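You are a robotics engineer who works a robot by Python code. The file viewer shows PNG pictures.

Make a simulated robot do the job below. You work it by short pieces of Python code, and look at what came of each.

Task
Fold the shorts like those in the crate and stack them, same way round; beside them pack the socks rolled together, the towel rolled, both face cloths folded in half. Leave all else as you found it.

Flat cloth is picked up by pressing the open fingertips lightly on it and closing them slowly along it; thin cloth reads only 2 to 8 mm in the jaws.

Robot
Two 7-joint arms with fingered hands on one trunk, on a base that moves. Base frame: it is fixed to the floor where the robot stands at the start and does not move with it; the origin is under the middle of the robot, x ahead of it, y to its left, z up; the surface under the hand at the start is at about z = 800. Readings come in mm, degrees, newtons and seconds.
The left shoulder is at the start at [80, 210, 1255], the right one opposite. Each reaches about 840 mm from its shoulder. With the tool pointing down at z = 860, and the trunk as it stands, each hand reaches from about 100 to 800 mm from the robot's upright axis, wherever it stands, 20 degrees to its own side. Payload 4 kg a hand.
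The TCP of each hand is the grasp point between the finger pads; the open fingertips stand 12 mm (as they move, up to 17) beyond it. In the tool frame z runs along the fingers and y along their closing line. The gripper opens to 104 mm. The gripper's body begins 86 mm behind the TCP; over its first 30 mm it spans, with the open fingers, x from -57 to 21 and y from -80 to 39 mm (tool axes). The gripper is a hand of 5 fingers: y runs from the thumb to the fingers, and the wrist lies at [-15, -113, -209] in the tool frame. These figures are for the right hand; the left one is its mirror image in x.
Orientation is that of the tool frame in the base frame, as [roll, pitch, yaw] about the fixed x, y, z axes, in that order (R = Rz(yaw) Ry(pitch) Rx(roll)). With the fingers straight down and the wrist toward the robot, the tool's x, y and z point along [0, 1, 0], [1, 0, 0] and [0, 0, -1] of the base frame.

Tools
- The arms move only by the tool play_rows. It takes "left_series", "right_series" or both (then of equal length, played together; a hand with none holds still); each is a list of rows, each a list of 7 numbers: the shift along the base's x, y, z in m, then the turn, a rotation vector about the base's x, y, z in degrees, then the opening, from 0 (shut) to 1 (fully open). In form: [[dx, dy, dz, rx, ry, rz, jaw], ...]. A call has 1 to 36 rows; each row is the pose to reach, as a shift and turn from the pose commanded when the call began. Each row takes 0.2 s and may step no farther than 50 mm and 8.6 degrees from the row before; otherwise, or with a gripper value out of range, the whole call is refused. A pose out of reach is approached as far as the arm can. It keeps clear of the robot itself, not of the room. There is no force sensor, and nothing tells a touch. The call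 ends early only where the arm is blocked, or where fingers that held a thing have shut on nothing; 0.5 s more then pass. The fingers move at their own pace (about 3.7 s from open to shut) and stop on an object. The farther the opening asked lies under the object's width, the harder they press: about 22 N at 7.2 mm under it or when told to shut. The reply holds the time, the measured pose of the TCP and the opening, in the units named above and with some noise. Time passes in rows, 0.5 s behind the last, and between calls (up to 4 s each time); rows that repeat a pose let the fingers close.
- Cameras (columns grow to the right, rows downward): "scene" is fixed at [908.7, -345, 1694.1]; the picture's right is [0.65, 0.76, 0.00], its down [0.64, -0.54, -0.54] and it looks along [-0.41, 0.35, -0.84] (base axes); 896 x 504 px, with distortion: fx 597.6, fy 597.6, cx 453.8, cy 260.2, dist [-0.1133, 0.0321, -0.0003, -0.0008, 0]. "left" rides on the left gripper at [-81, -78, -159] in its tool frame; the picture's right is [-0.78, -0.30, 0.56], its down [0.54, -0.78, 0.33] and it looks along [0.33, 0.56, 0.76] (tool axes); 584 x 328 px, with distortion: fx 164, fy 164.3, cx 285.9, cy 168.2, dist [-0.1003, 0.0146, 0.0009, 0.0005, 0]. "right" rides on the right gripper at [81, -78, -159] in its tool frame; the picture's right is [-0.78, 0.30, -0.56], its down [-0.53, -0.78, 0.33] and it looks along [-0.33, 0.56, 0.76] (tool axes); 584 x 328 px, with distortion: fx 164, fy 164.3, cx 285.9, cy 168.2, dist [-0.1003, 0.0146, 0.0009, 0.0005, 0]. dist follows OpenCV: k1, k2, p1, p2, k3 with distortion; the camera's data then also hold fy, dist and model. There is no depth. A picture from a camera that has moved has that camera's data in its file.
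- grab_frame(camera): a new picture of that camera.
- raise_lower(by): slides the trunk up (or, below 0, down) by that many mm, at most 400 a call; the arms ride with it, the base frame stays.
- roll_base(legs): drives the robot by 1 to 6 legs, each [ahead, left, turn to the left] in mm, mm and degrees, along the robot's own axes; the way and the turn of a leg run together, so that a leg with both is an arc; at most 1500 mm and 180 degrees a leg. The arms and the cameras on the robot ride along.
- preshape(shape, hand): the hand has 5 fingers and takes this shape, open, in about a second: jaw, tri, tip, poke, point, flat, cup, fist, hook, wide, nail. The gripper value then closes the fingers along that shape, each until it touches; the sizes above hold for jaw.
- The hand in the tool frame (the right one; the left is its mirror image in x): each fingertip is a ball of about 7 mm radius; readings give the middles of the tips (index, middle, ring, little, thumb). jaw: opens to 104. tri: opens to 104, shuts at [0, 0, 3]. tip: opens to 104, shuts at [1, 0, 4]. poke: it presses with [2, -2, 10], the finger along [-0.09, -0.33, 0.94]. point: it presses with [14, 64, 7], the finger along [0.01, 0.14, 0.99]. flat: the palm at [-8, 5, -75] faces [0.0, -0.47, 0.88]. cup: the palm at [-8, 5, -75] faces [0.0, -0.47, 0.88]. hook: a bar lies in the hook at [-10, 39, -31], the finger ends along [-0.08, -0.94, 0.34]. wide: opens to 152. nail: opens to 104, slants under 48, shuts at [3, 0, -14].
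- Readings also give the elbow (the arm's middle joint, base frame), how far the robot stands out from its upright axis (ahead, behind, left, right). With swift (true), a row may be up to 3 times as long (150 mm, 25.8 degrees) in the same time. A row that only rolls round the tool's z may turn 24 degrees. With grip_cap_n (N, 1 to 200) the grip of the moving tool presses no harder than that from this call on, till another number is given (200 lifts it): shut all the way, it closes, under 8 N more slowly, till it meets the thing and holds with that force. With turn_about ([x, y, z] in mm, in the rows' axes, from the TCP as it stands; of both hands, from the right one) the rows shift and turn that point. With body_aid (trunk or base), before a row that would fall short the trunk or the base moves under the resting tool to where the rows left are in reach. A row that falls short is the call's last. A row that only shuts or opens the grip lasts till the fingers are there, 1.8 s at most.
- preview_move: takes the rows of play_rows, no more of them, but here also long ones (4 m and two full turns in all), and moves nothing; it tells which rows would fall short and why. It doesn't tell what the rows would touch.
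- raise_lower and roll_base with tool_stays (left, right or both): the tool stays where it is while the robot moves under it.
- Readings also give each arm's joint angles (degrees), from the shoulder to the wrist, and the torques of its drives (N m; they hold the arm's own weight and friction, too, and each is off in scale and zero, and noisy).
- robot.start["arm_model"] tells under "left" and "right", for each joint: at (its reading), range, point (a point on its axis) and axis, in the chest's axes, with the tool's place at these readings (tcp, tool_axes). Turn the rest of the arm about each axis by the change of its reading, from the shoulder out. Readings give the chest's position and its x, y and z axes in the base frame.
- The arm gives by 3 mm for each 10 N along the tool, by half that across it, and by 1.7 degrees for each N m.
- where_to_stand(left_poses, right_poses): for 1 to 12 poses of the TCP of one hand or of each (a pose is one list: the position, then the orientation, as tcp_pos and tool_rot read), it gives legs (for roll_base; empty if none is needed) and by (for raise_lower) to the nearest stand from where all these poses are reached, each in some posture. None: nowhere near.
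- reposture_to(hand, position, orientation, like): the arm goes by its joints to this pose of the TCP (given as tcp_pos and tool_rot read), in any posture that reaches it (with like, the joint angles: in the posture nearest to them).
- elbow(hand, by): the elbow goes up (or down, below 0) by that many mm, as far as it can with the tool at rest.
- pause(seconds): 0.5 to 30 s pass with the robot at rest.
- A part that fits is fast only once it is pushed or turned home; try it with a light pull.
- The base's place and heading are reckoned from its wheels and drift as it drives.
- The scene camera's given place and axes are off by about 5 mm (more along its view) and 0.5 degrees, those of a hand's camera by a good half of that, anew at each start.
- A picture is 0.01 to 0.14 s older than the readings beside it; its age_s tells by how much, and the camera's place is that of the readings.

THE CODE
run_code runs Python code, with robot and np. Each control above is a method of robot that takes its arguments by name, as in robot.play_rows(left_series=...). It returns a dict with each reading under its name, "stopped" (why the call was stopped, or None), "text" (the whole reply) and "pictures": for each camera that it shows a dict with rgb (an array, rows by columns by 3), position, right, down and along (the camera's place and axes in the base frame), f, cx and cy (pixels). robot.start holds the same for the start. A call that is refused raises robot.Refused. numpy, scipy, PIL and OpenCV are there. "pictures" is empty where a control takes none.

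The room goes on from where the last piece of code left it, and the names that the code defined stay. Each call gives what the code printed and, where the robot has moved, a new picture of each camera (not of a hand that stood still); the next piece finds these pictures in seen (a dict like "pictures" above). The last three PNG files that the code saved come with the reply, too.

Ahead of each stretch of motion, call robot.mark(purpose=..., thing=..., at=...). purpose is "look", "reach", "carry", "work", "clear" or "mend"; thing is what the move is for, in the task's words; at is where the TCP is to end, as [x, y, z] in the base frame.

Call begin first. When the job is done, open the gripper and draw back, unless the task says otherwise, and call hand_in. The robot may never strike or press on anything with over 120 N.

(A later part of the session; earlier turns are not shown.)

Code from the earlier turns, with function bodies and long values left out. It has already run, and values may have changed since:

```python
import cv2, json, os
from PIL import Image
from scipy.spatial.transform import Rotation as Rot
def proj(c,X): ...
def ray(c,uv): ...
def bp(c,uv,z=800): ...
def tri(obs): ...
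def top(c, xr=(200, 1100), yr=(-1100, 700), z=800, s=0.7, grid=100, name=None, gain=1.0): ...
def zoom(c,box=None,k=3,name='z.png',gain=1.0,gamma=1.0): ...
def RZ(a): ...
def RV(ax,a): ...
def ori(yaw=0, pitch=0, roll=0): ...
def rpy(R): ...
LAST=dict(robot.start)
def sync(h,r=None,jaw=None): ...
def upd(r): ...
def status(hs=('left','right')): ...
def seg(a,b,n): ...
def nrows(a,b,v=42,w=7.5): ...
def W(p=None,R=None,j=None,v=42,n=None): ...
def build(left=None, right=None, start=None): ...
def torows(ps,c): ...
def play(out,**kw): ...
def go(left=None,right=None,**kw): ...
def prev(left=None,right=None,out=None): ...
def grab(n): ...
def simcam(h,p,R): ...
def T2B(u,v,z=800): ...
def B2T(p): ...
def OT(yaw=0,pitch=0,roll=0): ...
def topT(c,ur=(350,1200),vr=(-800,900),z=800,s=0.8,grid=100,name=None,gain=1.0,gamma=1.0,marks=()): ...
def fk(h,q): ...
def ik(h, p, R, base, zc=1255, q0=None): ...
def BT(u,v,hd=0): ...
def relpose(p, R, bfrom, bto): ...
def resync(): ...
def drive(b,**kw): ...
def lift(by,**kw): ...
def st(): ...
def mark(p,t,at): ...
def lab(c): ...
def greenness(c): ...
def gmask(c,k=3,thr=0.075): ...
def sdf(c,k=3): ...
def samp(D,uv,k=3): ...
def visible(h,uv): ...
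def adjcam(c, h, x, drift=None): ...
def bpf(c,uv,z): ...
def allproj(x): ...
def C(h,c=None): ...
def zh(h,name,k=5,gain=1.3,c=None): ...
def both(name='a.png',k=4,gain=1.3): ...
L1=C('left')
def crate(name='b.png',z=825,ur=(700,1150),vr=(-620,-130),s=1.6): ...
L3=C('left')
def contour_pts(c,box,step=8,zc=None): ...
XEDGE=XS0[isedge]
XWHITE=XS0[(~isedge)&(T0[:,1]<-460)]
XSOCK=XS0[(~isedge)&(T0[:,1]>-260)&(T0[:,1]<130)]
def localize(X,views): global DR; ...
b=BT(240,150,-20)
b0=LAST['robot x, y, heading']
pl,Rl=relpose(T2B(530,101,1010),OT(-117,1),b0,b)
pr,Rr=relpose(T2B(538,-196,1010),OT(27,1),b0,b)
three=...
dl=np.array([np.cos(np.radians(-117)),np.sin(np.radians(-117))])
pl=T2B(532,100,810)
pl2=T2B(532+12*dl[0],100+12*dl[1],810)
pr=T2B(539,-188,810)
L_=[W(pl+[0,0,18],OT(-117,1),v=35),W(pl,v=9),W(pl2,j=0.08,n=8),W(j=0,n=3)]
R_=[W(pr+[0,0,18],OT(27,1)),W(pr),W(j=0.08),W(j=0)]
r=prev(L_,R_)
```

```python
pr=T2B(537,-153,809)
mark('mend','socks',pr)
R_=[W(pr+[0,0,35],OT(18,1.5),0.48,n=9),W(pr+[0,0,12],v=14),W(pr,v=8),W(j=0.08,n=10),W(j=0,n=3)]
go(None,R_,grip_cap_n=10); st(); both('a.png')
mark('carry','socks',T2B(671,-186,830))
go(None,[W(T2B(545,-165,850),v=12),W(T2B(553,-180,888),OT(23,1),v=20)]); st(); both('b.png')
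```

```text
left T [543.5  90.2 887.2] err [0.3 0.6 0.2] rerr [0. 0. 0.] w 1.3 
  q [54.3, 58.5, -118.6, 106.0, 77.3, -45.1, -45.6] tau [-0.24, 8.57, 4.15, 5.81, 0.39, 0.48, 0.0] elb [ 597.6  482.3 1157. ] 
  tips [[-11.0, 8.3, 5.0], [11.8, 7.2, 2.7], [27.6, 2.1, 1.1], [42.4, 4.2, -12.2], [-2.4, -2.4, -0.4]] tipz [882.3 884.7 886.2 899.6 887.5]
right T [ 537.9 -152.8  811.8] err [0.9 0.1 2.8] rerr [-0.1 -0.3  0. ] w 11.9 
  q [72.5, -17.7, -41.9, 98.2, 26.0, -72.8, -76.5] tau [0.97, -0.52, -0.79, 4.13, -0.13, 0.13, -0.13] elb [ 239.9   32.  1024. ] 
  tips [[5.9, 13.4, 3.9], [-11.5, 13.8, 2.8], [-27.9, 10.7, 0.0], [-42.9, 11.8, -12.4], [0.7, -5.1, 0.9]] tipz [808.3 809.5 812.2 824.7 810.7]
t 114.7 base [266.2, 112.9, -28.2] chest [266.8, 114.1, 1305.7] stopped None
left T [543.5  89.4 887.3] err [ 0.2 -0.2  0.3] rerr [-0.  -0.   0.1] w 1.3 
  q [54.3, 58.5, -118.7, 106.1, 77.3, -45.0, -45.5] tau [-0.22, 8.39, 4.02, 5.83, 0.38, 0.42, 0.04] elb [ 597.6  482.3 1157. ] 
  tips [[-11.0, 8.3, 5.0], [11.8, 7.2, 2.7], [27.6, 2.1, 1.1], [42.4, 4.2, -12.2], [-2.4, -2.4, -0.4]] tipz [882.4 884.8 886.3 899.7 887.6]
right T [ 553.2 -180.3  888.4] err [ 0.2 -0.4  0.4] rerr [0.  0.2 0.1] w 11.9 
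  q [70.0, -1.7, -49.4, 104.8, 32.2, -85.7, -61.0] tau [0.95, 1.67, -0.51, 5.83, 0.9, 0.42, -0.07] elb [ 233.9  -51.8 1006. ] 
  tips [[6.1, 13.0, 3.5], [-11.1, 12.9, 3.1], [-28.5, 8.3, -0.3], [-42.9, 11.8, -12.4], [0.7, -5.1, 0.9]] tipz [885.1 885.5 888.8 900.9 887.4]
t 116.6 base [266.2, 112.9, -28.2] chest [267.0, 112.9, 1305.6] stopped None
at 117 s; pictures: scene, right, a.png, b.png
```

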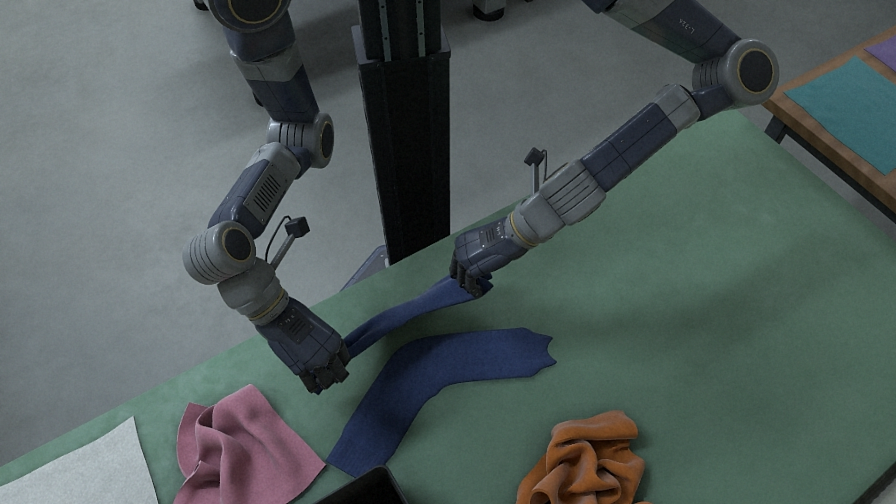

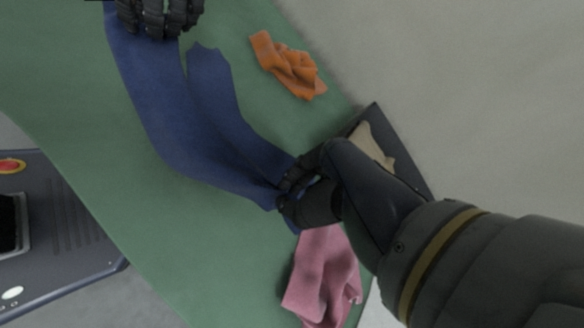

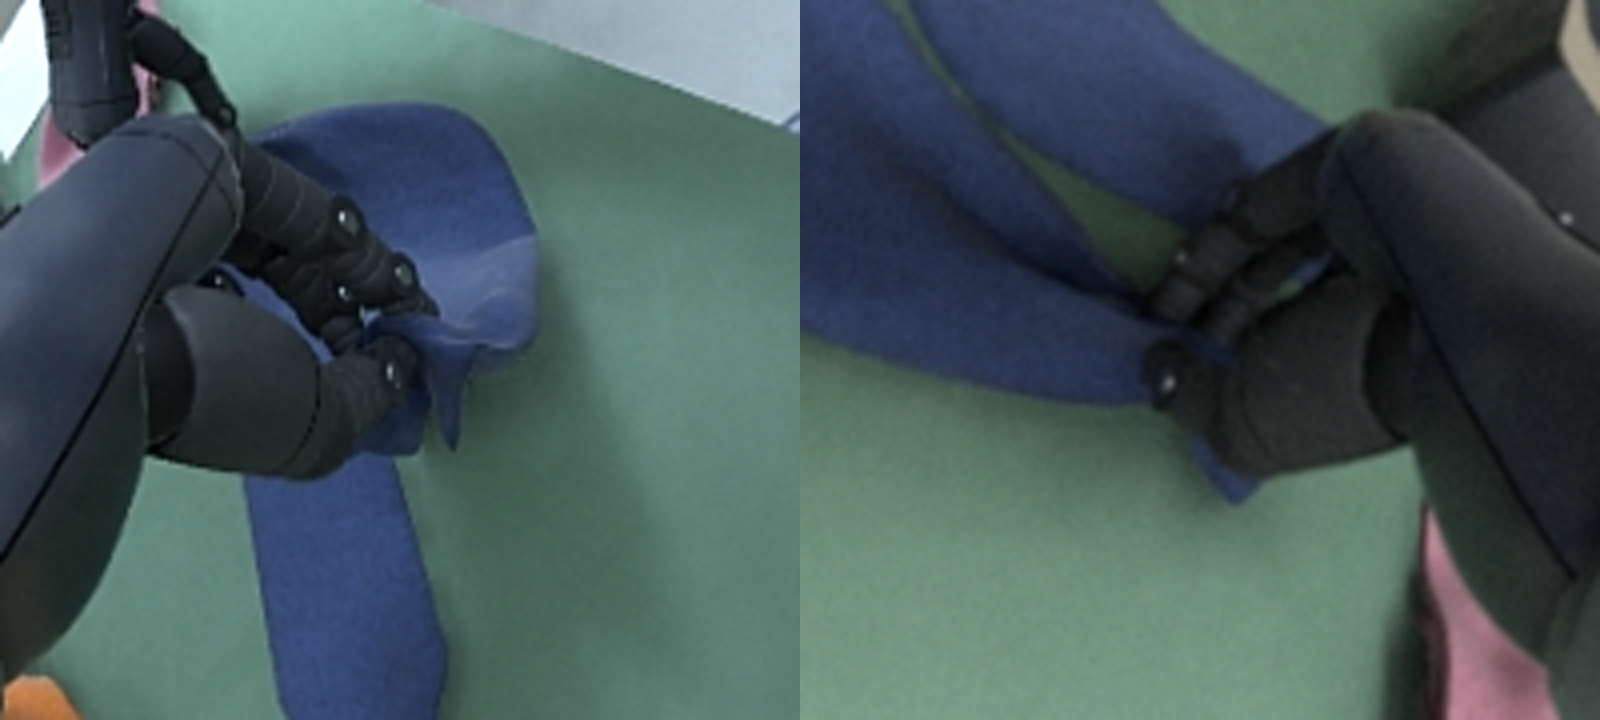

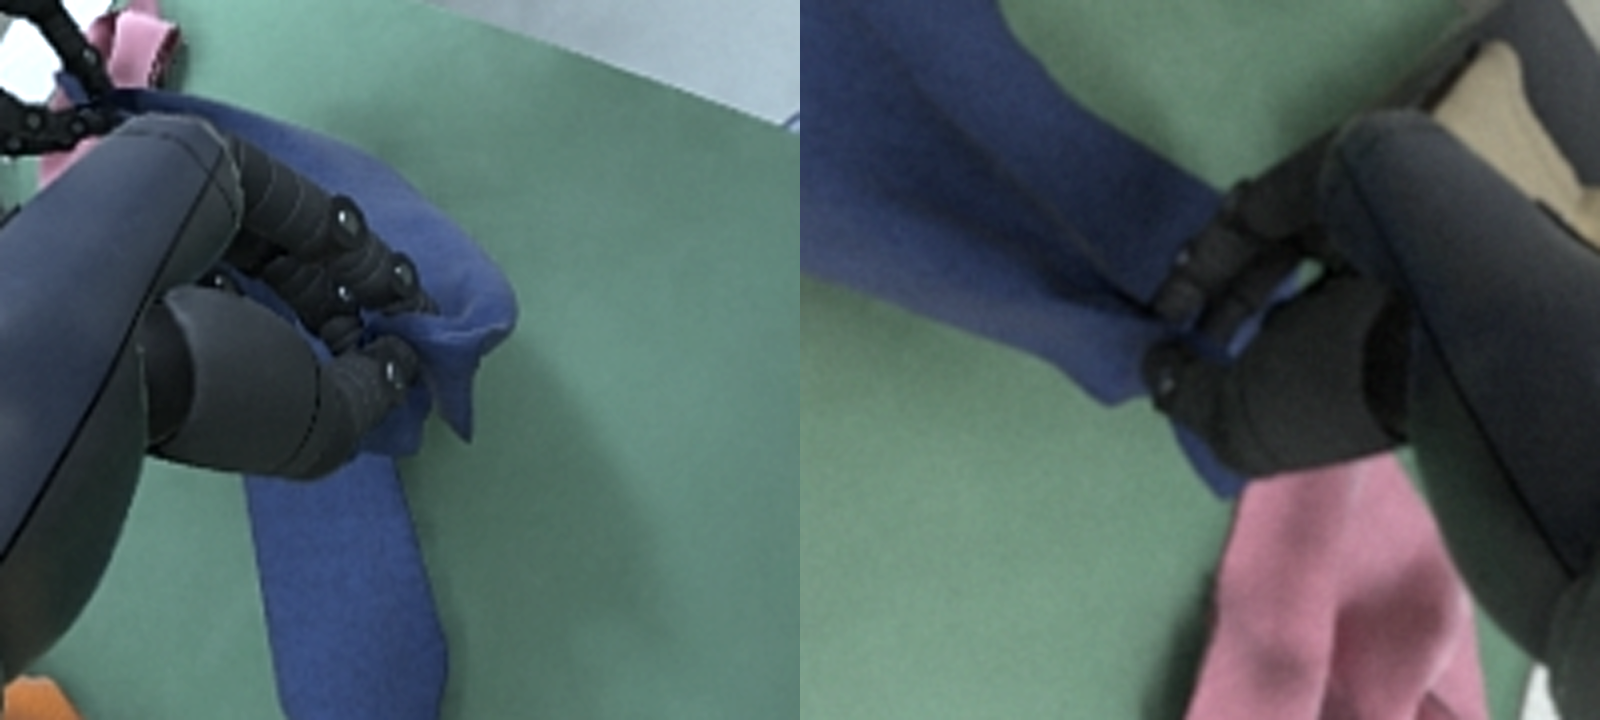

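```python
L_=[W(T2B(558,90,922),v=20),W(T2B(580,90,920),v=20),W(T2B(615,89,895),v=20),W(T2B(642,88,862),v=20),W(T2B(659,88,826),v=15)]
R_=[W(T2B(568,-182,922),OT(25,1)),W(T2B(590,-183,920),OT(25,4)),W(T2B(625,-184,895),OT(24,12)),W(T2B(652,-184,862),OT(22,20)),W(T2B(668,-184,830),OT(20,24))]
r=prev(L_,R_)
if 'every row is in reach' in r['text']:
    go(L_,R_); st(); both('b.png'); three((480,780),(-280,200),s=1.3,z=807,vert=True)
```

```text
13 rows: every row is in reach
left fingertips at the last pose, as now bent (base frame): [[651.0, -8.0, 822.0], [669.0, -20.0, 824.0], [686.0, -26.0, 826.0], [697.0, -36.0, 839.0], [664.0, -5.0, 826.0]]
right fingertips at the last pose, as now bent (base frame): [[646.0, -269.0, 833.0], [649.0, -286.0, 833.0], [648.0, -304.0, 834.0], [649.0, -319.0, 846.0], [630.0, -278.0, 828.0]]
left T [658.8  88.1 826. ] err [-0.2  0.2  0. ] rerr [ 0.  0. -0.] w 1.3 
  q [45.9, 53.9, -106.6, 76.2, 96.0, -51.3, -75.4] tau [-0.18, 11.37, 4.46, 5.2, 0.57, 0.12, 0.0] elb [ 605.1  446.  1133. ] 
  tips [[-11.0, 8.3, 5.0], [11.8, 7.2, 2.7], [27.6, 2.1, 1.1], [42.4, 4.2, -12.2], [-2.4, -2.4, -0.4]] tipz [821.1 823.5 825.  838.4 826.3]
right T [ 667.6 -182.8  830.3] err [-0.2  1.2  0.3] rerr [ 0.  -0.1 -0.1] w 11.9 
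  q [62.2, 8.0, -51.8, 75.3, 67.2, -51.9, -79.2] tau [1.21, 4.16, 0.66, 6.95, 0.93, 0.25, -0.01] elb [ 237.6 -104.8 1007. ] 
  tips [[6.1, 13.0, 3.5], [-11.1, 12.9, 3.1], [-28.5, 8.3, -0.3], [-42.9, 11.8, -12.4], [1.1, -3.7, 1.2]] tipz [832.4 832.7 834.  846.4 827.7]
t 120.5 base [266.2, 112.9, -28.2] chest [267.4, 112.9, 1305.5] stopped None
at 121 s; pictures: scene, right, left, b.png, a.png
```

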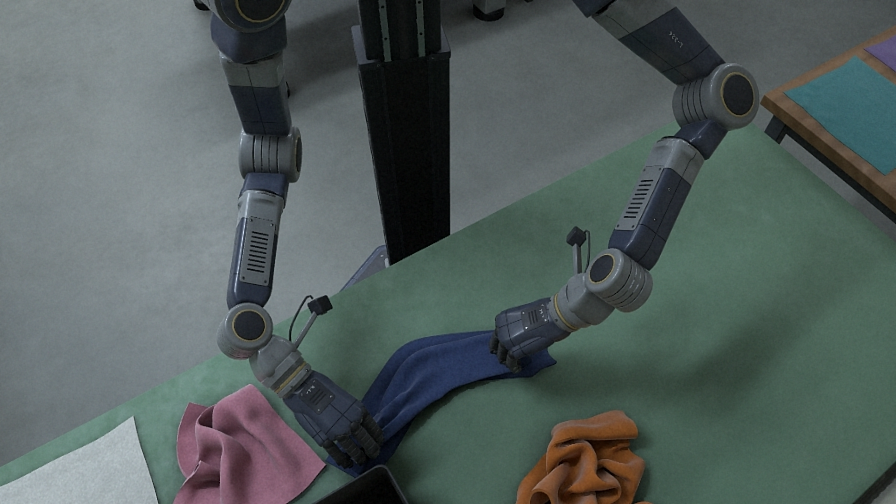

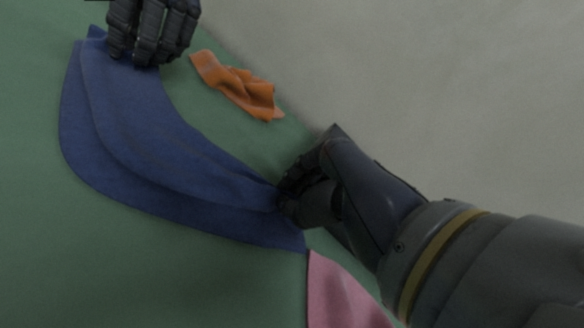

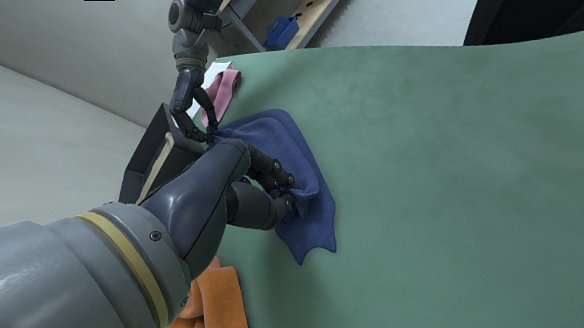

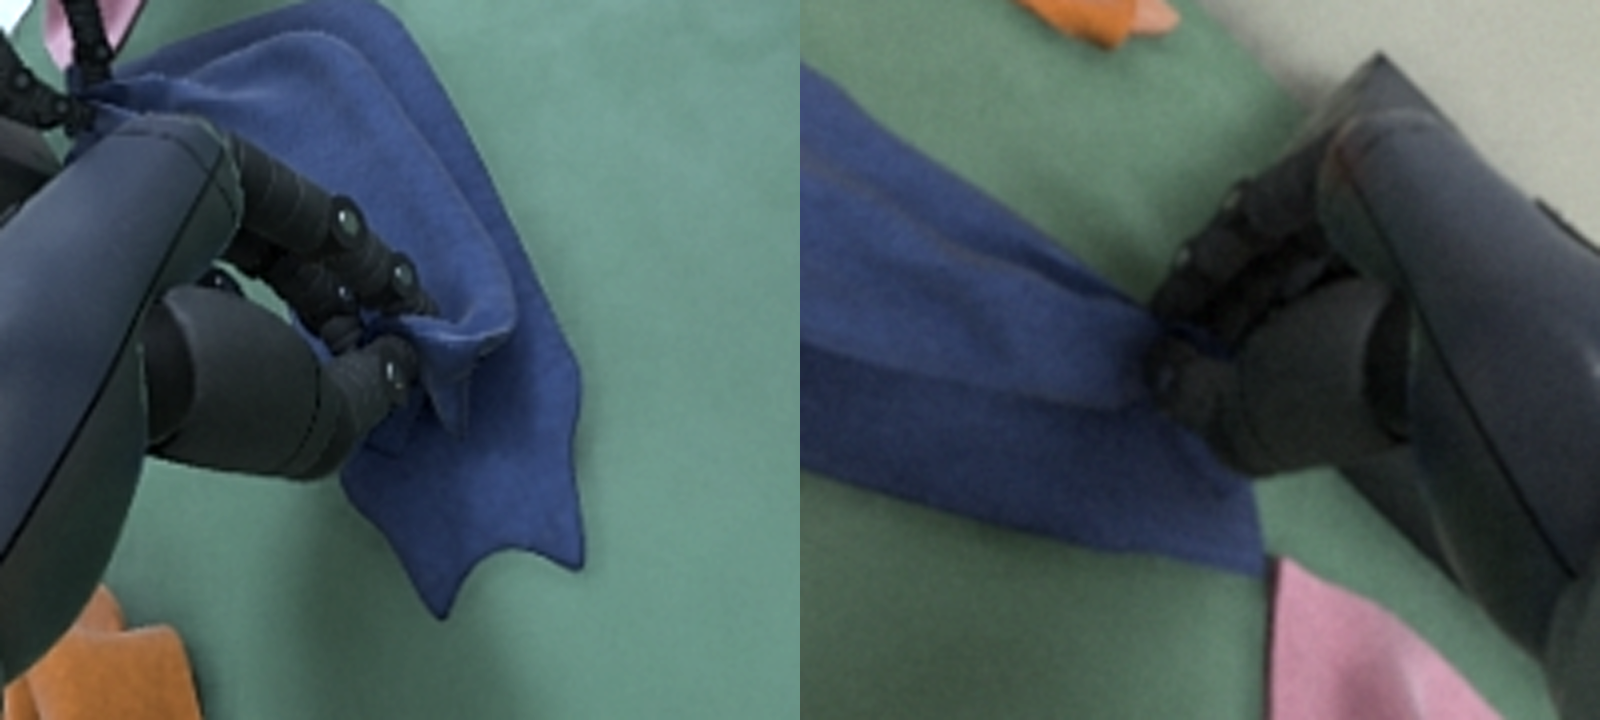

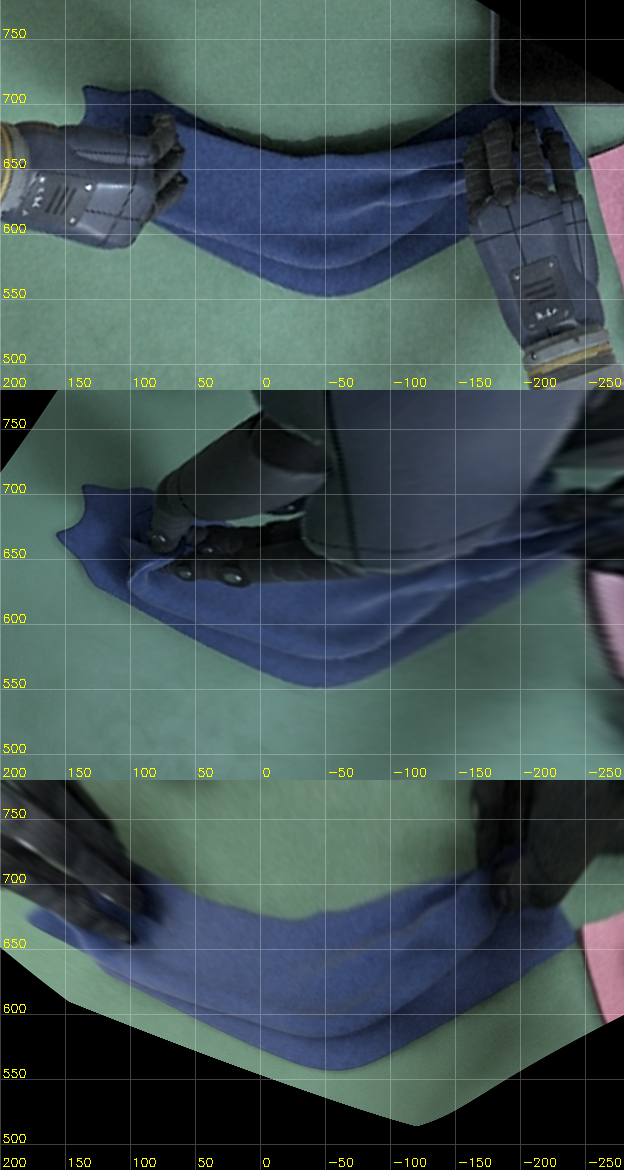

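```python
mark('clear','socks',T2B(600,-200,900))
L_=[W(T2B(652,88,820),v=6),W(j=0.36,n=7),W(T2B(650,110,885),j=0.5,v=20)]
R_=[W(T2B(660,-182,826)),W(T2B(655,-183,830),j=0.36),W(T2B(590,-215,905),OT(20,10),j=0.5)]
go(L_,R_); st(); both('b.png'); three((480,780),(-280,200),s=1.3,z=807,vert=True)
```

```text
left T [650.3 110.1 885.1] err [0.3 0.1 0.1] rerr [-0.1 -0.1  0.1] w 50.8 
  q [52.8, 60.3, -107.0, 88.6, 96.0, -54.7, -68.6] tau [-0.55, 10.75, 5.16, 4.37, 0.73, 0.17, -0.01] elb [ 604.   480.2 1163. ] 
  tips [[-5.6, 33.0, 4.0], [11.8, 32.8, 3.6], [28.5, 33.4, 0.8], [42.8, 35.2, -12.0], [-0.9, -34.4, 2.1]] tipz [881.7 882.2 885.1 898.  882.3]
right T [ 589.  -214.8  906. ] err [-1.   0.3  1. ] rerr [-0.2 -0.2 -0.1] w 50.5 
  q [69.3, 5.7, -47.3, 99.0, 45.2, -78.6, -60.6] tau [0.81, 3.95, 0.15, 5.92, 1.03, 0.46, -0.05] elb [ 234.5  -90.1 1006. ] 
  tips [[6.5, 33.5, 5.0], [-11.2, 32.5, 4.0], [-27.5, 32.7, -0.6], [-43.4, 34.9, -11.9], [0.5, -34.2, 3.5]] tipz [907.  907.9 912.5 924.  896.5]
t 125.7 base [266.2, 112.9, -28.2] chest [267.0, 113.3, 1306.2] stopped None
at 126 s; pictures: scene, right, left, b.png, a.png
```

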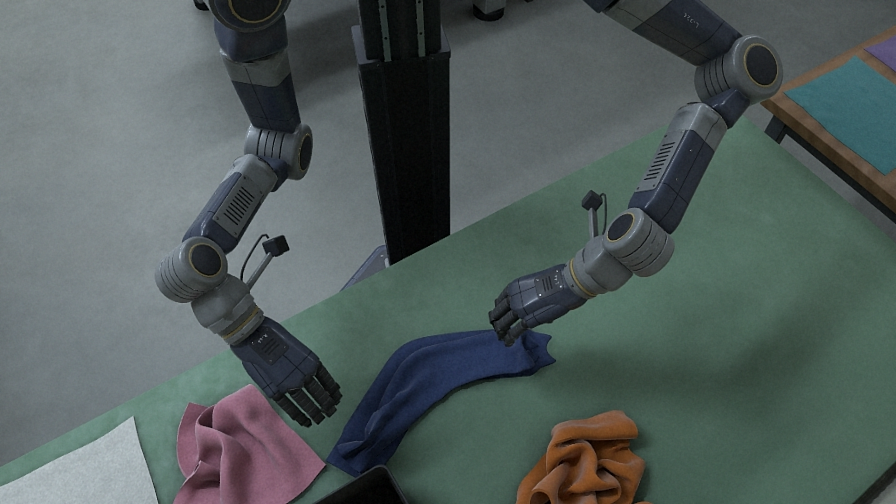

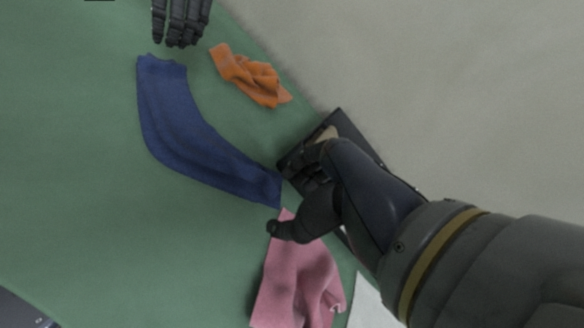

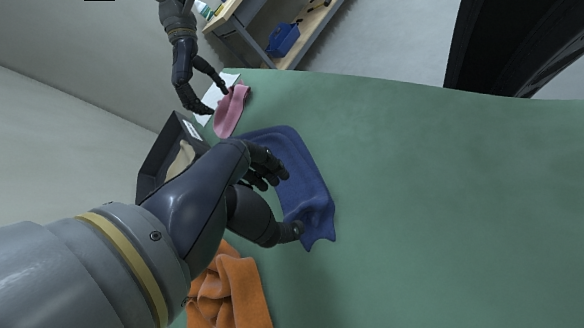

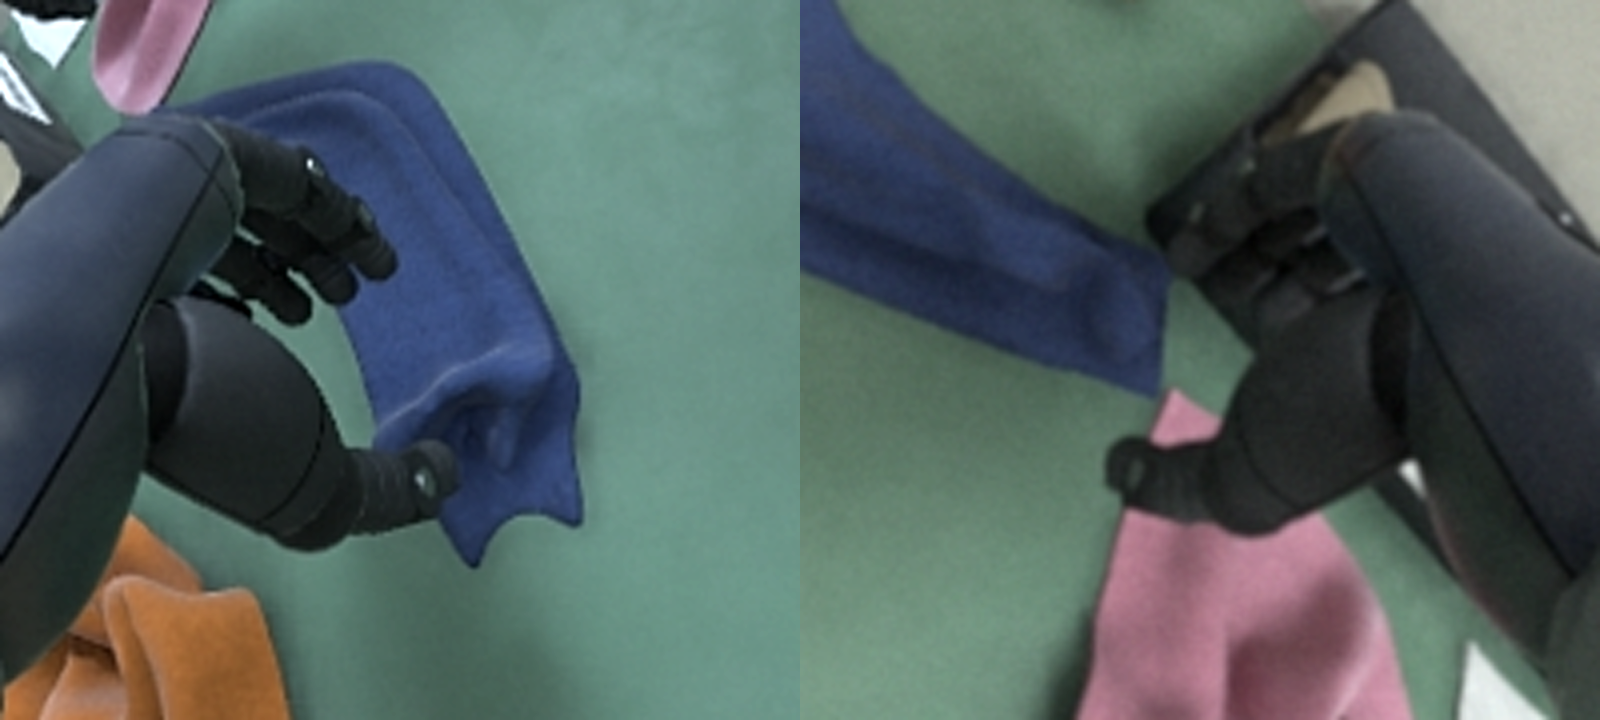

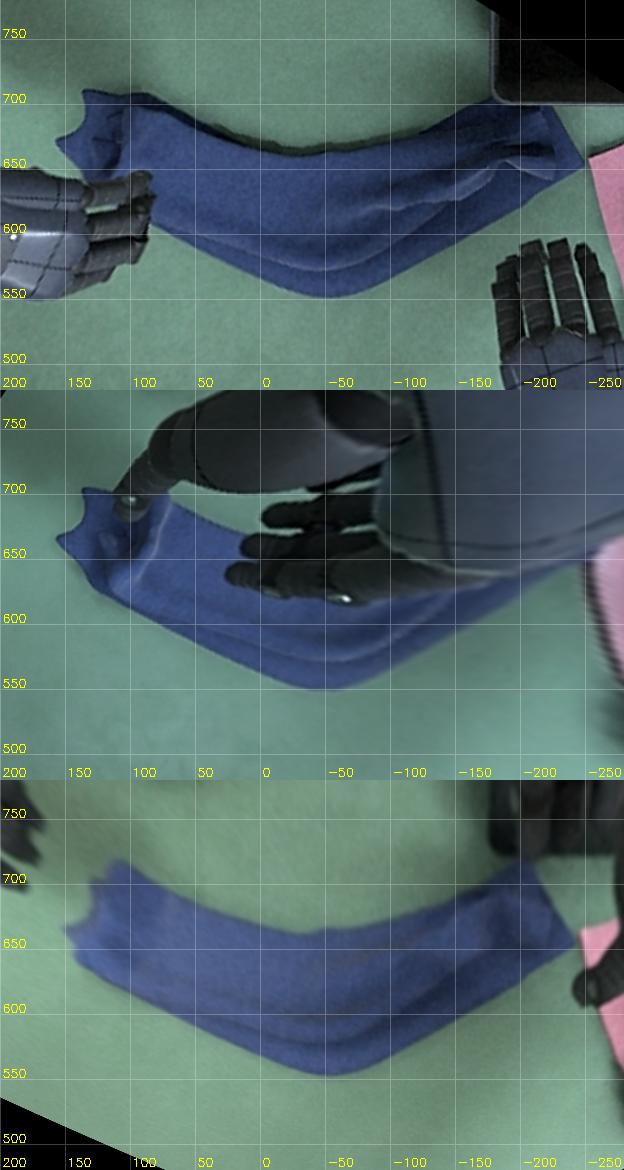

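```python
def toolplane(c,uv,h,xplane,p=None,R=None):
    p=np.array(LAST[h+'_tcp_pos']) if p is None else p; R=R or Rot.from_euler('xyz',LAST[h+'_tool_rot'],degrees=True)
    o=R.inv().apply(c['position']-p); d=R.inv().apply(ray(c,uv)); t=(xplane-o[0])/d[:,0]
    return np.round(o+t[:,None]*d)
for xp in (-12,-15): print('own cam w51: PIP,DIP',toolplane(C('left'),[(268,151.2),(279.5,162.5)],'left',xp).tolist(),'thumb IP',toolplane(C('left'),[(296,230.5)],'left',xp+4).tolist())
# right hand seen from the left camera while holding the shorts (closed)
p_=T2B(676.9,222.2,1091.5)
print('closed idx PIP,DIP',toolplane(L1 if False else L3,[(220+440/3,150/3),(220+462/3,214/3),(220+708/3,233/3),(220+424/3,60/3),(220+430/3,150/3),(220+810/3,0/3),(220+790/3,110/3),(220+748/3,230/3)],'right',13,T2B(810.3,-433.4,1000.7),OT(8,0,9)).tolist())
b=BT(255,200,5)
for z in (1305,1255):
  for ps,pt,pos in [(65,30,(660,90,822)),(65,0,(660,90,830)),(65,-75,(640,80,850)),(110,30,(600,0,830)),(110,-75,(600,0,855))]:
    print(z,ps,pt,ik('right',T2B(*pos),OT(ps,pt),b,z,[50,40,-50,70,70,-70,-60]))
```

```text
own cam w51: PIP,DIP [[-12.0, 51.0, -31.0], [-12.0, 43.0, -12.0]] thumb IP [[-8.0, -40.0, -20.0]]
own cam w51: PIP,DIP [[-15.0, 46.0, -36.0], [-15.0, 38.0, -18.0]] thumb IP [[-11.0, -42.0, -25.0]]
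closed idx PIP,DIP [[13.0, 47.0, -30.0], [13.0, 41.0, -6.0], [13.0, -36.0, -19.0], [13.0, 49.0, -60.0], [13.0, 51.0, -30.0], [13.0, -36.0, -67.0], [13.0, -41.0, -49.0], [13.0, -44.0, -22.0]]
1305 65 30 (array([  39.,   -4.,  -11.,   78.,   67.,  -83., -104.]), 0.0, array([ 317.5,   16.8, 1007.1]), array([ 587.8, -100.3,  946.4]))
1305 65 0 (array([ 41.,  -1., -32.,  93.,  34., -80., -72.]), 0.0, array([ 327.5,    2.5, 1005.6]), array([ 625.6,  -19.3, 1039.2]))
1305 65 -75 (array([   2.,   60., -107.,   49.,   73.,  -97.,   -4.]), 0.0, array([ 615.4,   -6.2, 1162.8]), array([ 726.6,  230.2, 1013.8]))
1305 110 30 (array([  72.,   41.,  -92.,   54.,  108.,  -97., -124.]), 0.0, array([ 410.7, -192.3, 1080.9]), array([ 683.5, -185.6,  954.4]))
1305 110 -75 (array([  61.,   14., -109.,   91.,  -20., -107.,  -61.]), 0.0, array([ 378.9,  -76.3, 1015.5]), array([ 555. ,  167.4, 1018.9]))
1255 65 30 (array([ 35.,  -5.,  -7.,  89.,  67., -86., -95.]), 0.0, array([311.7,  18.4, 957.9]), array([ 587.8, -100.3,  946.4]))
1255 65 0 (array([ 44.,   1., -36., 101.,  35., -87., -65.]), 0.0, array([337.2,  -5.5, 955. ]), array([ 625.6,  -19.3, 1039.2]))
1255 65 -75 (array([   4.,   70., -113.,   59.,   83.,  -99.,    0.]), 0.0, array([ 635. ,  -16.9, 1158.6]), array([ 726.6,  230.2, 1013.8]))
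1255 110 30 (array([  77.,   47.,  -96.,   65.,  113.,  -96., -116.]), 0.0, array([ 400.6, -216.9, 1051.6]), array([ 683.5, -185.6,  954.4]))
1255 110 -75 (array([ 64., -27., -74., 100., -64., -87., -97.]), 0.0, array([261. , 110.4, 991.1]), array([ 555. ,  167.4, 1018.9]))
at 126 s; pictures: none, as the robot has not moved
```

```python
b=BT(250,240,0); b0=LAST['robot x, y, heading']
pl,Rl=relpose(T2B(520,430,920),OT(-55,5),b0,b); pr,Rr=relpose(T2B(663,96,900),OT(65,1),b0,b)
print(B2T(pl),B2T(pr))
L_=[W(pl,Rl,0.5)];R_=[W(pr,Rr,0.62)]
r=prev(L_,R_)
if 'every row is in reach' in r['text']:
    mark('reach','socks',T2B(663,96,815))
    go(L_,R_); drive(b); st()
    localize(np.vstack([XEDGE,XWHITE,contour_pts(grab('scene'),(520,720,-160,170))]),[('left',grab('left')),('right',grab('right'))])
    three((500,780),(-280,200),s=1.4,z=806,vert=True)
```

```text
[565.7 236.9 920. ] [ 586.4 -125.8  900. ]
6 rows: every row is in reach
left fingertips at the last pose, as now bent (base frame): [[592.0, 119.0, 919.0], [609.0, 121.0, 919.0], [626.0, 122.0, 922.0], [640.0, 124.0, 936.0], [590.0, 186.0, 915.0]]
right fingertips at the last pose, as now bent (base frame): [[585.0, -184.0, 897.0], [595.0, -198.0, 897.0], [605.0, -211.0, 901.0], [616.0, -222.0, 913.0], [535.0, -229.0, 897.0]]
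base now [279.2, 204.1, -7.4] T [246.8 242.3] 0.9 wanted [282.  201.4  -8.3] None
left T [518.2 435.8 919.8] err [0. 0. 0.] rerr [0. 0. 0.] w 50.8 
  q [102.9, 73.6, -138.0, 124.1, 70.1, -25.6, -34.3] tau [-0.65, 8.17, 3.14, 5.96, 0.28, 0.63, 0.0] elb [ 244.7  733.1 1236. ] 
  tips [[-5.6, 33.0, 4.0], [11.8, 32.8, 3.6], [28.5, 33.4, 0.8], [42.8, 35.2, -12.0], [-0.9, -34.4, 2.1]] tipz [918.7 919.1 921.9 934.7 914.7]
right T [664.6 104.5 900.9] err [0. 0. 0.] rerr [0. 0. 0.] w 66.0 
  q [59.9, 12.3, -58.7, 98.9, 44.6, -86.6, -60.4] tau [0.57, 4.64, 0.76, 5.58, 0.85, 0.56, 0.02] elb [ 343.9  -22.6 1011. ] 
  tips [[6.4, 39.7, 4.5], [-10.7, 39.3, 4.3], [-27.8, 40.0, 0.0], [-42.7, 42.4, -11.6], [0.8, -40.5, 2.8]] tipz [897.1 897.3 901.6 913.3 897.4]
t 129.2 base [279.2, 204.1, -7.4] chest [282.9, 204.7, 1306.4] stopped None
drift [-2.02  1.63 -0.03] n [271, 146] med 0.83
at 129 s; pictures: scene, right, left, a.png
```

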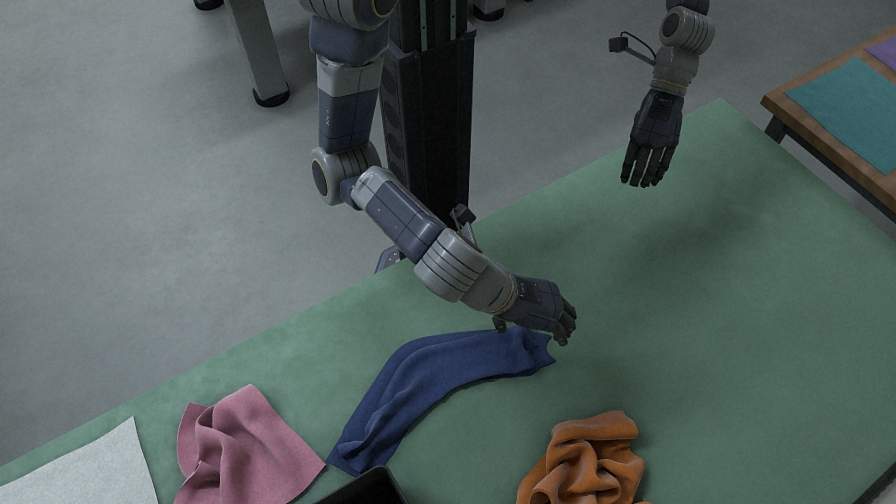

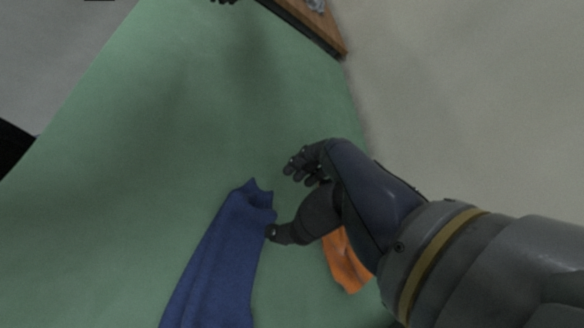

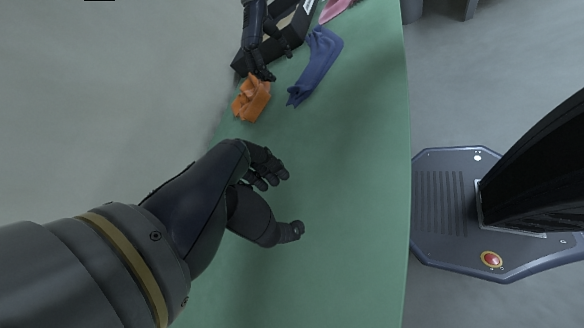

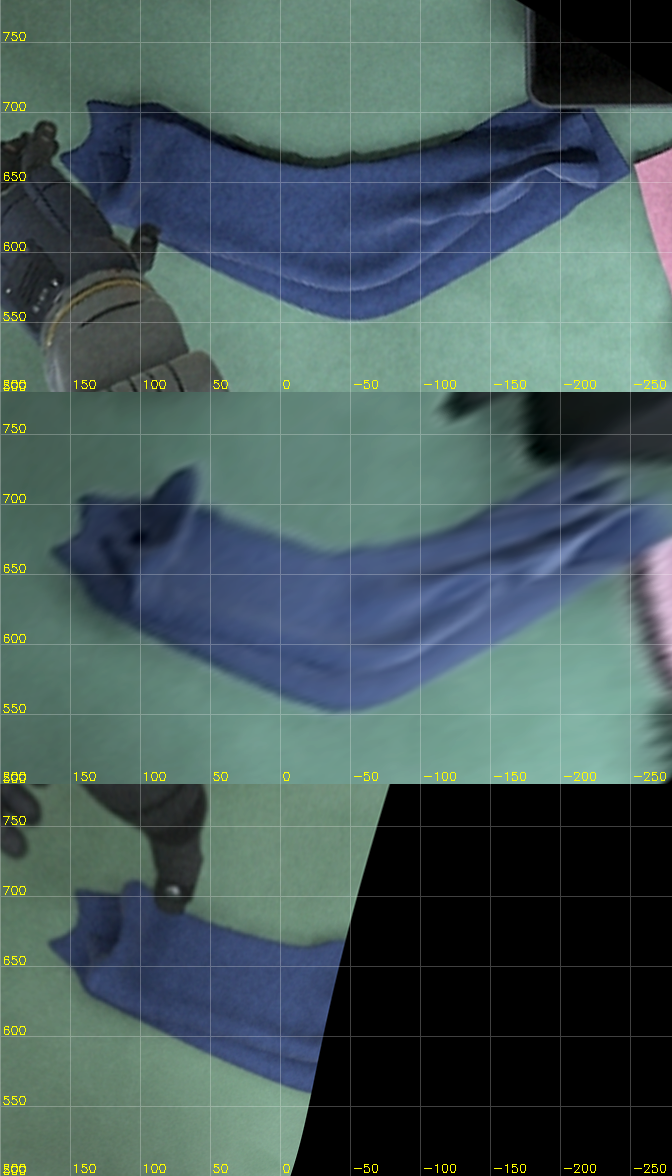

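```python
def dvec(ps): return np.array([np.cos(np.radians(ps)),np.sin(np.radians(ps))])
def P2(uv,z): return T2B(uv[0],uv[1],z)
def view(name='a.png',pt=None,k=5,r=45,cams=('scene','left','right')):
    ims=[]
    for h in cams:
        c=C(h,grab(h)); uv=np.nan_to_num(proj(c,pt),nan=100); d=(pt-c['position'])@c['along']; rr=max(12,min(110,r*2*c['f']/abs(d)))
        M=np.array([[260/rr,0,260-uv[0]*260/rr],[0,260/rr,260-uv[1]*260/rr]])
        im=cv2.warpAffine(np.ascontiguousarray(c['rgb']),M,(520,520),flags=cv2.INTER_CUBIC)
        ims.append(np.clip(255*(im/255.*{'scene':1.25,'left':1.05,'right':1.3}[h])**0.75,0,255).astype(np.uint8))
    Image.fromarray(np.hstack(ims)).save(name)
c0=np.array([657,96.]); e=dvec(65)
R_=[W(P2(c0,828),OT(65,-1),v=35),W(P2(c0,811),v=9),W(j=0.12,n=13),W(j=0,n=2)]
R2=[W(P2(c0,830),OT(65,-15),v=12),W(P2(c0+10*e,843),OT(65,-75))]
r=prev(None,R_+R2)
if 'every row is in reach' in r['text']:
    mark('work','socks',P2(c0+10*e,843))
    go(None,R_,grip_cap_n=8); st(); view('a.png',P2(c0,825))
    go(None,R2); st(); view('b.png',P2(c0,835))
```

```text
30 rows: every row is in reach
right fingertips at the last pose, as now bent (base frame): [[668.0, 16.0, 804.0], [682.0, 7.0, 804.0], [699.0, 1.0, 804.0], [718.0, 3.0, 805.0], [662.0, -4.0, 880.0]]
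left T [518.3 435.1 919.9] err [ 0.  -0.7  0.1] rerr [0. 0. 0.] w 50.8 
  q [102.8, 73.5, -137.9, 124.0, 70.1, -25.6, -34.3] tau [-0.19, 8.39, 2.94, 6.28, 0.19, 0.62, 0.02] elb [ 245.7  733.2 1236. ] 
  tips [[-5.6, 33.0, 4.0], [11.8, 32.8, 3.6], [28.5, 33.4, 0.8], [42.8, 35.2, -12.0], [-0.9, -34.4, 2.1]] tipz [918.8 919.2 922.  934.8 914.8]
right T [657.5  95.8 813.3] err [ 0.4 -0.3  2.3] rerr [ 0.1 -0.1 -0.2] w 17.5 
  q [62.6, 5.1, -57.7, 86.8, 38.7, -77.5, -73.2] tau [0.86, 2.71, -0.07, 4.14, -0.07, 0.02, -0.07] elb [ 323.8   10.9 1007. ] 
  tips [[6.0, 14.6, 3.0], [-10.9, 15.1, 2.8], [-27.3, 12.5, 0.9], [-43.1, 14.6, -12.2], [1.5, -9.5, 1.1]] tipz [810.1 810.3 812.2 825.3 812.3]
t 134.3 base [279.2, 204.1, -7.4] chest [282.4, 204.1, 1306.4] stopped None
left T [518.6 435.2 919.9] err [ 0.3 -0.6  0.1] rerr [0. 0. 0.] w 50.8 
  q [103.0, 73.7, -138.0, 124.3, 70.0, -25.6, -34.3] tau [-0.07, 8.29, 2.93, 6.55, 0.16, 0.61, 0.04] elb [ 244.7  733.  1236. ] 
  tips [[-5.6, 33.0, 4.0], [11.8, 32.8, 3.6], [28.5, 33.4, 0.8], [42.8, 35.2, -12.0], [-0.9, -34.4, 2.1]] tipz [918.8 919.2 922.  934.8 914.8]
right T [661.2 103.7 842.2] err [-0.3 -1.3 -0.8] rerr [ 0.2 -0.2 -0.2] w 9.2 
  q [-7.5, 47.2, -62.9, 37.4, 30.4, -105.4, -21.0] tau [0.46, 12.77, 1.49, 3.7, -0.18, -0.68, -0.06] elb [ 546.2   45.3 1096. ] 
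  tips [[6.0, 10.7, 3.9], [-10.5, 10.9, 2.5], [-26.5, 7.8, 1.2], [-42.7, 8.7, -11.2], [1.2, -7.1, 2.0]] tipz [830.8 831.  834.4 836.8 848.5]
t 138.7 base [279.2, 204.1, -7.4] chest [283.8, 204.0, 1305.8] stopped None
at 139 s; pictures: scene, right, a.png, b.png
```

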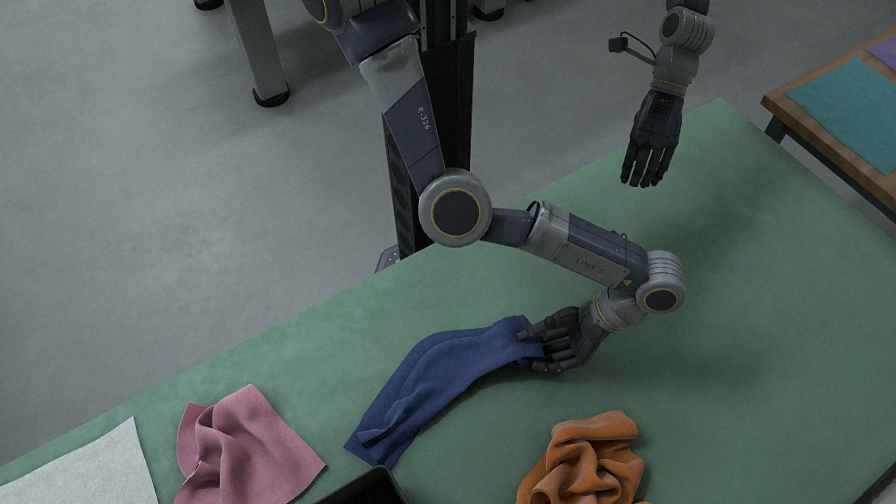

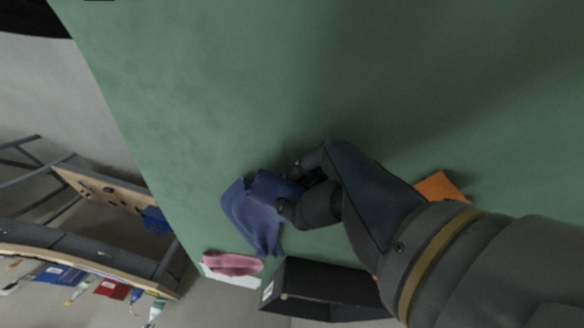

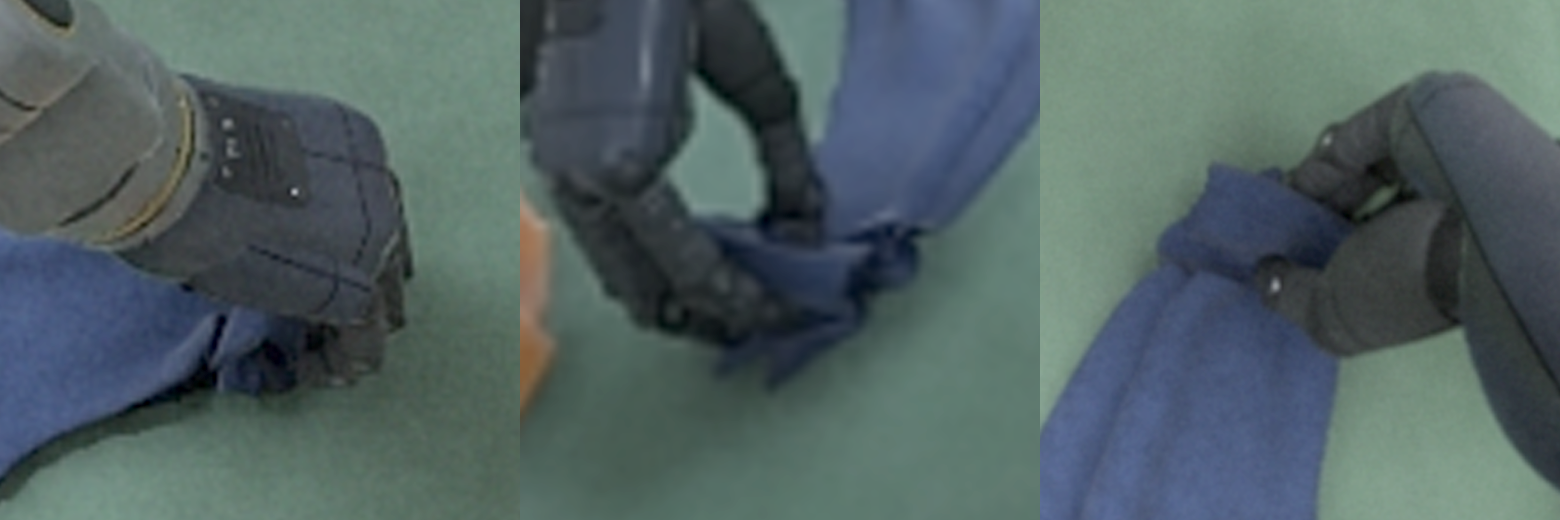

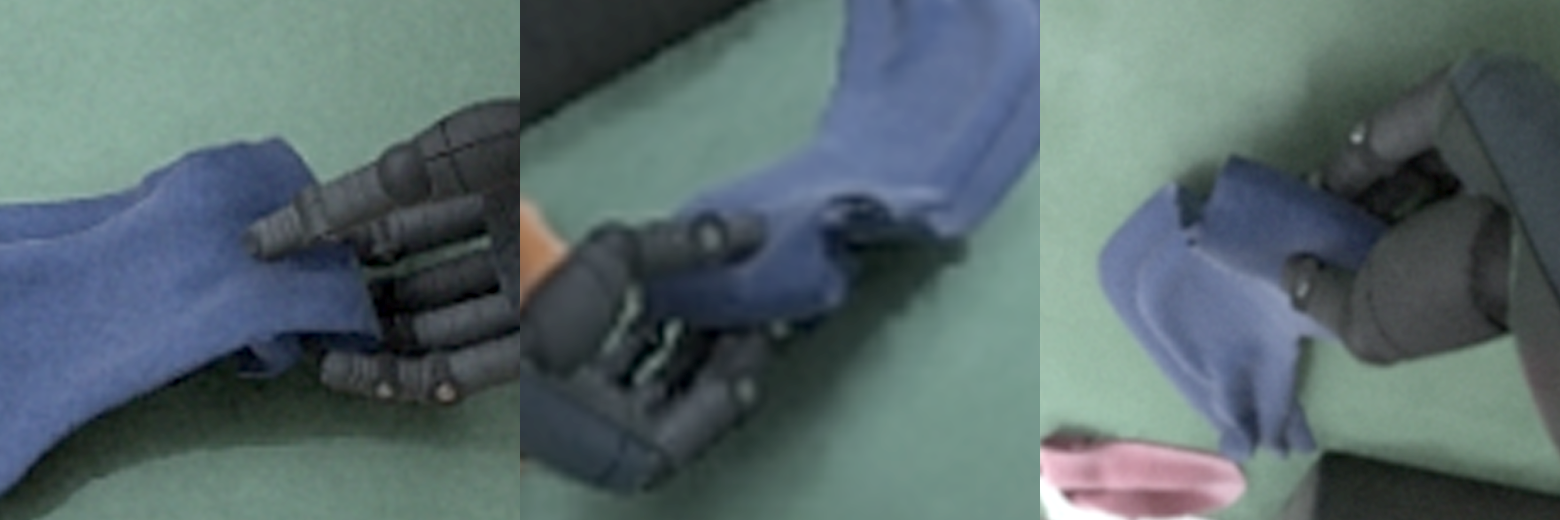

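```python
c1_=c0+10*e
R_=[W(P2(c1_,822),OT(65,-52)),W(P2(c1_+6*e,831),j=0.3,n=4),W(P2(c1_+50*e,833),j=0.45,v=16),W(P2(c1_+50*e,875),OT(65,-25),j=0.62,v=20),W(P2(c1_+15*e,885),OT(65,0),j=0.66)]
r=prev(None,R_)
if 'every row is in reach' in r['text']:
    go(None,R_); st(); view('b.png',P2(c0,815),r=50); three((500,780),(-240,240),s=1.4,z=810,vert=True)
```

```text
19 rows: every row is in reach
right fingertips at the last pose, as now bent (base frame): [[679.0, 32.0, 881.0], [693.0, 23.0, 882.0], [704.0, 11.0, 884.0], [719.0, 4.0, 897.0], [673.0, 15.0, 883.0]]
left T [518.5 434.9 920. ] err [ 0.1 -0.9  0.2] rerr [0. 0. 0.] w 50.8 
  q [102.8, 73.5, -137.9, 124.1, 70.1, -25.7, -34.2] tau [-0.66, 7.92, 3.4, 5.83, 0.23, 0.56, 0.05] elb [ 245.7  733.2 1236. ] 
  tips [[-5.6, 33.0, 4.0], [11.8, 32.8, 3.6], [28.5, 33.4, 0.8], [42.8, 35.2, -12.0], [-0.9, -34.4, 2.1]] tipz [918.9 919.3 922.1 934.9 914.9]
right T [667.8 117.1 884.6] err [-0.  -1.5 -0.4] rerr [ 0.5 -0.2 -0. ] w 67.0 
  q [54.0, 10.4, -54.7, 96.5, 41.5, -84.0, -60.3] tau [0.53, 4.39, 0.17, 5.85, 0.87, 0.51, 0.02] elb [ 344.3  -11.4 1009. ] 
  tips [[5.2, 40.7, 3.7], [-10.7, 41.6, 3.1], [-27.8, 41.1, 0.3], [-41.5, 43.1, -12.8], [-0.5, -41.9, 2.9]] tipz [881.3 881.8 884.6 897.7 881.3]
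t 143.1 base [279.2, 204.1, -7.4] chest [282.6, 203.7, 1306.2] stopped None
at 143 s; pictures: scene, right, b.png, a.png
```

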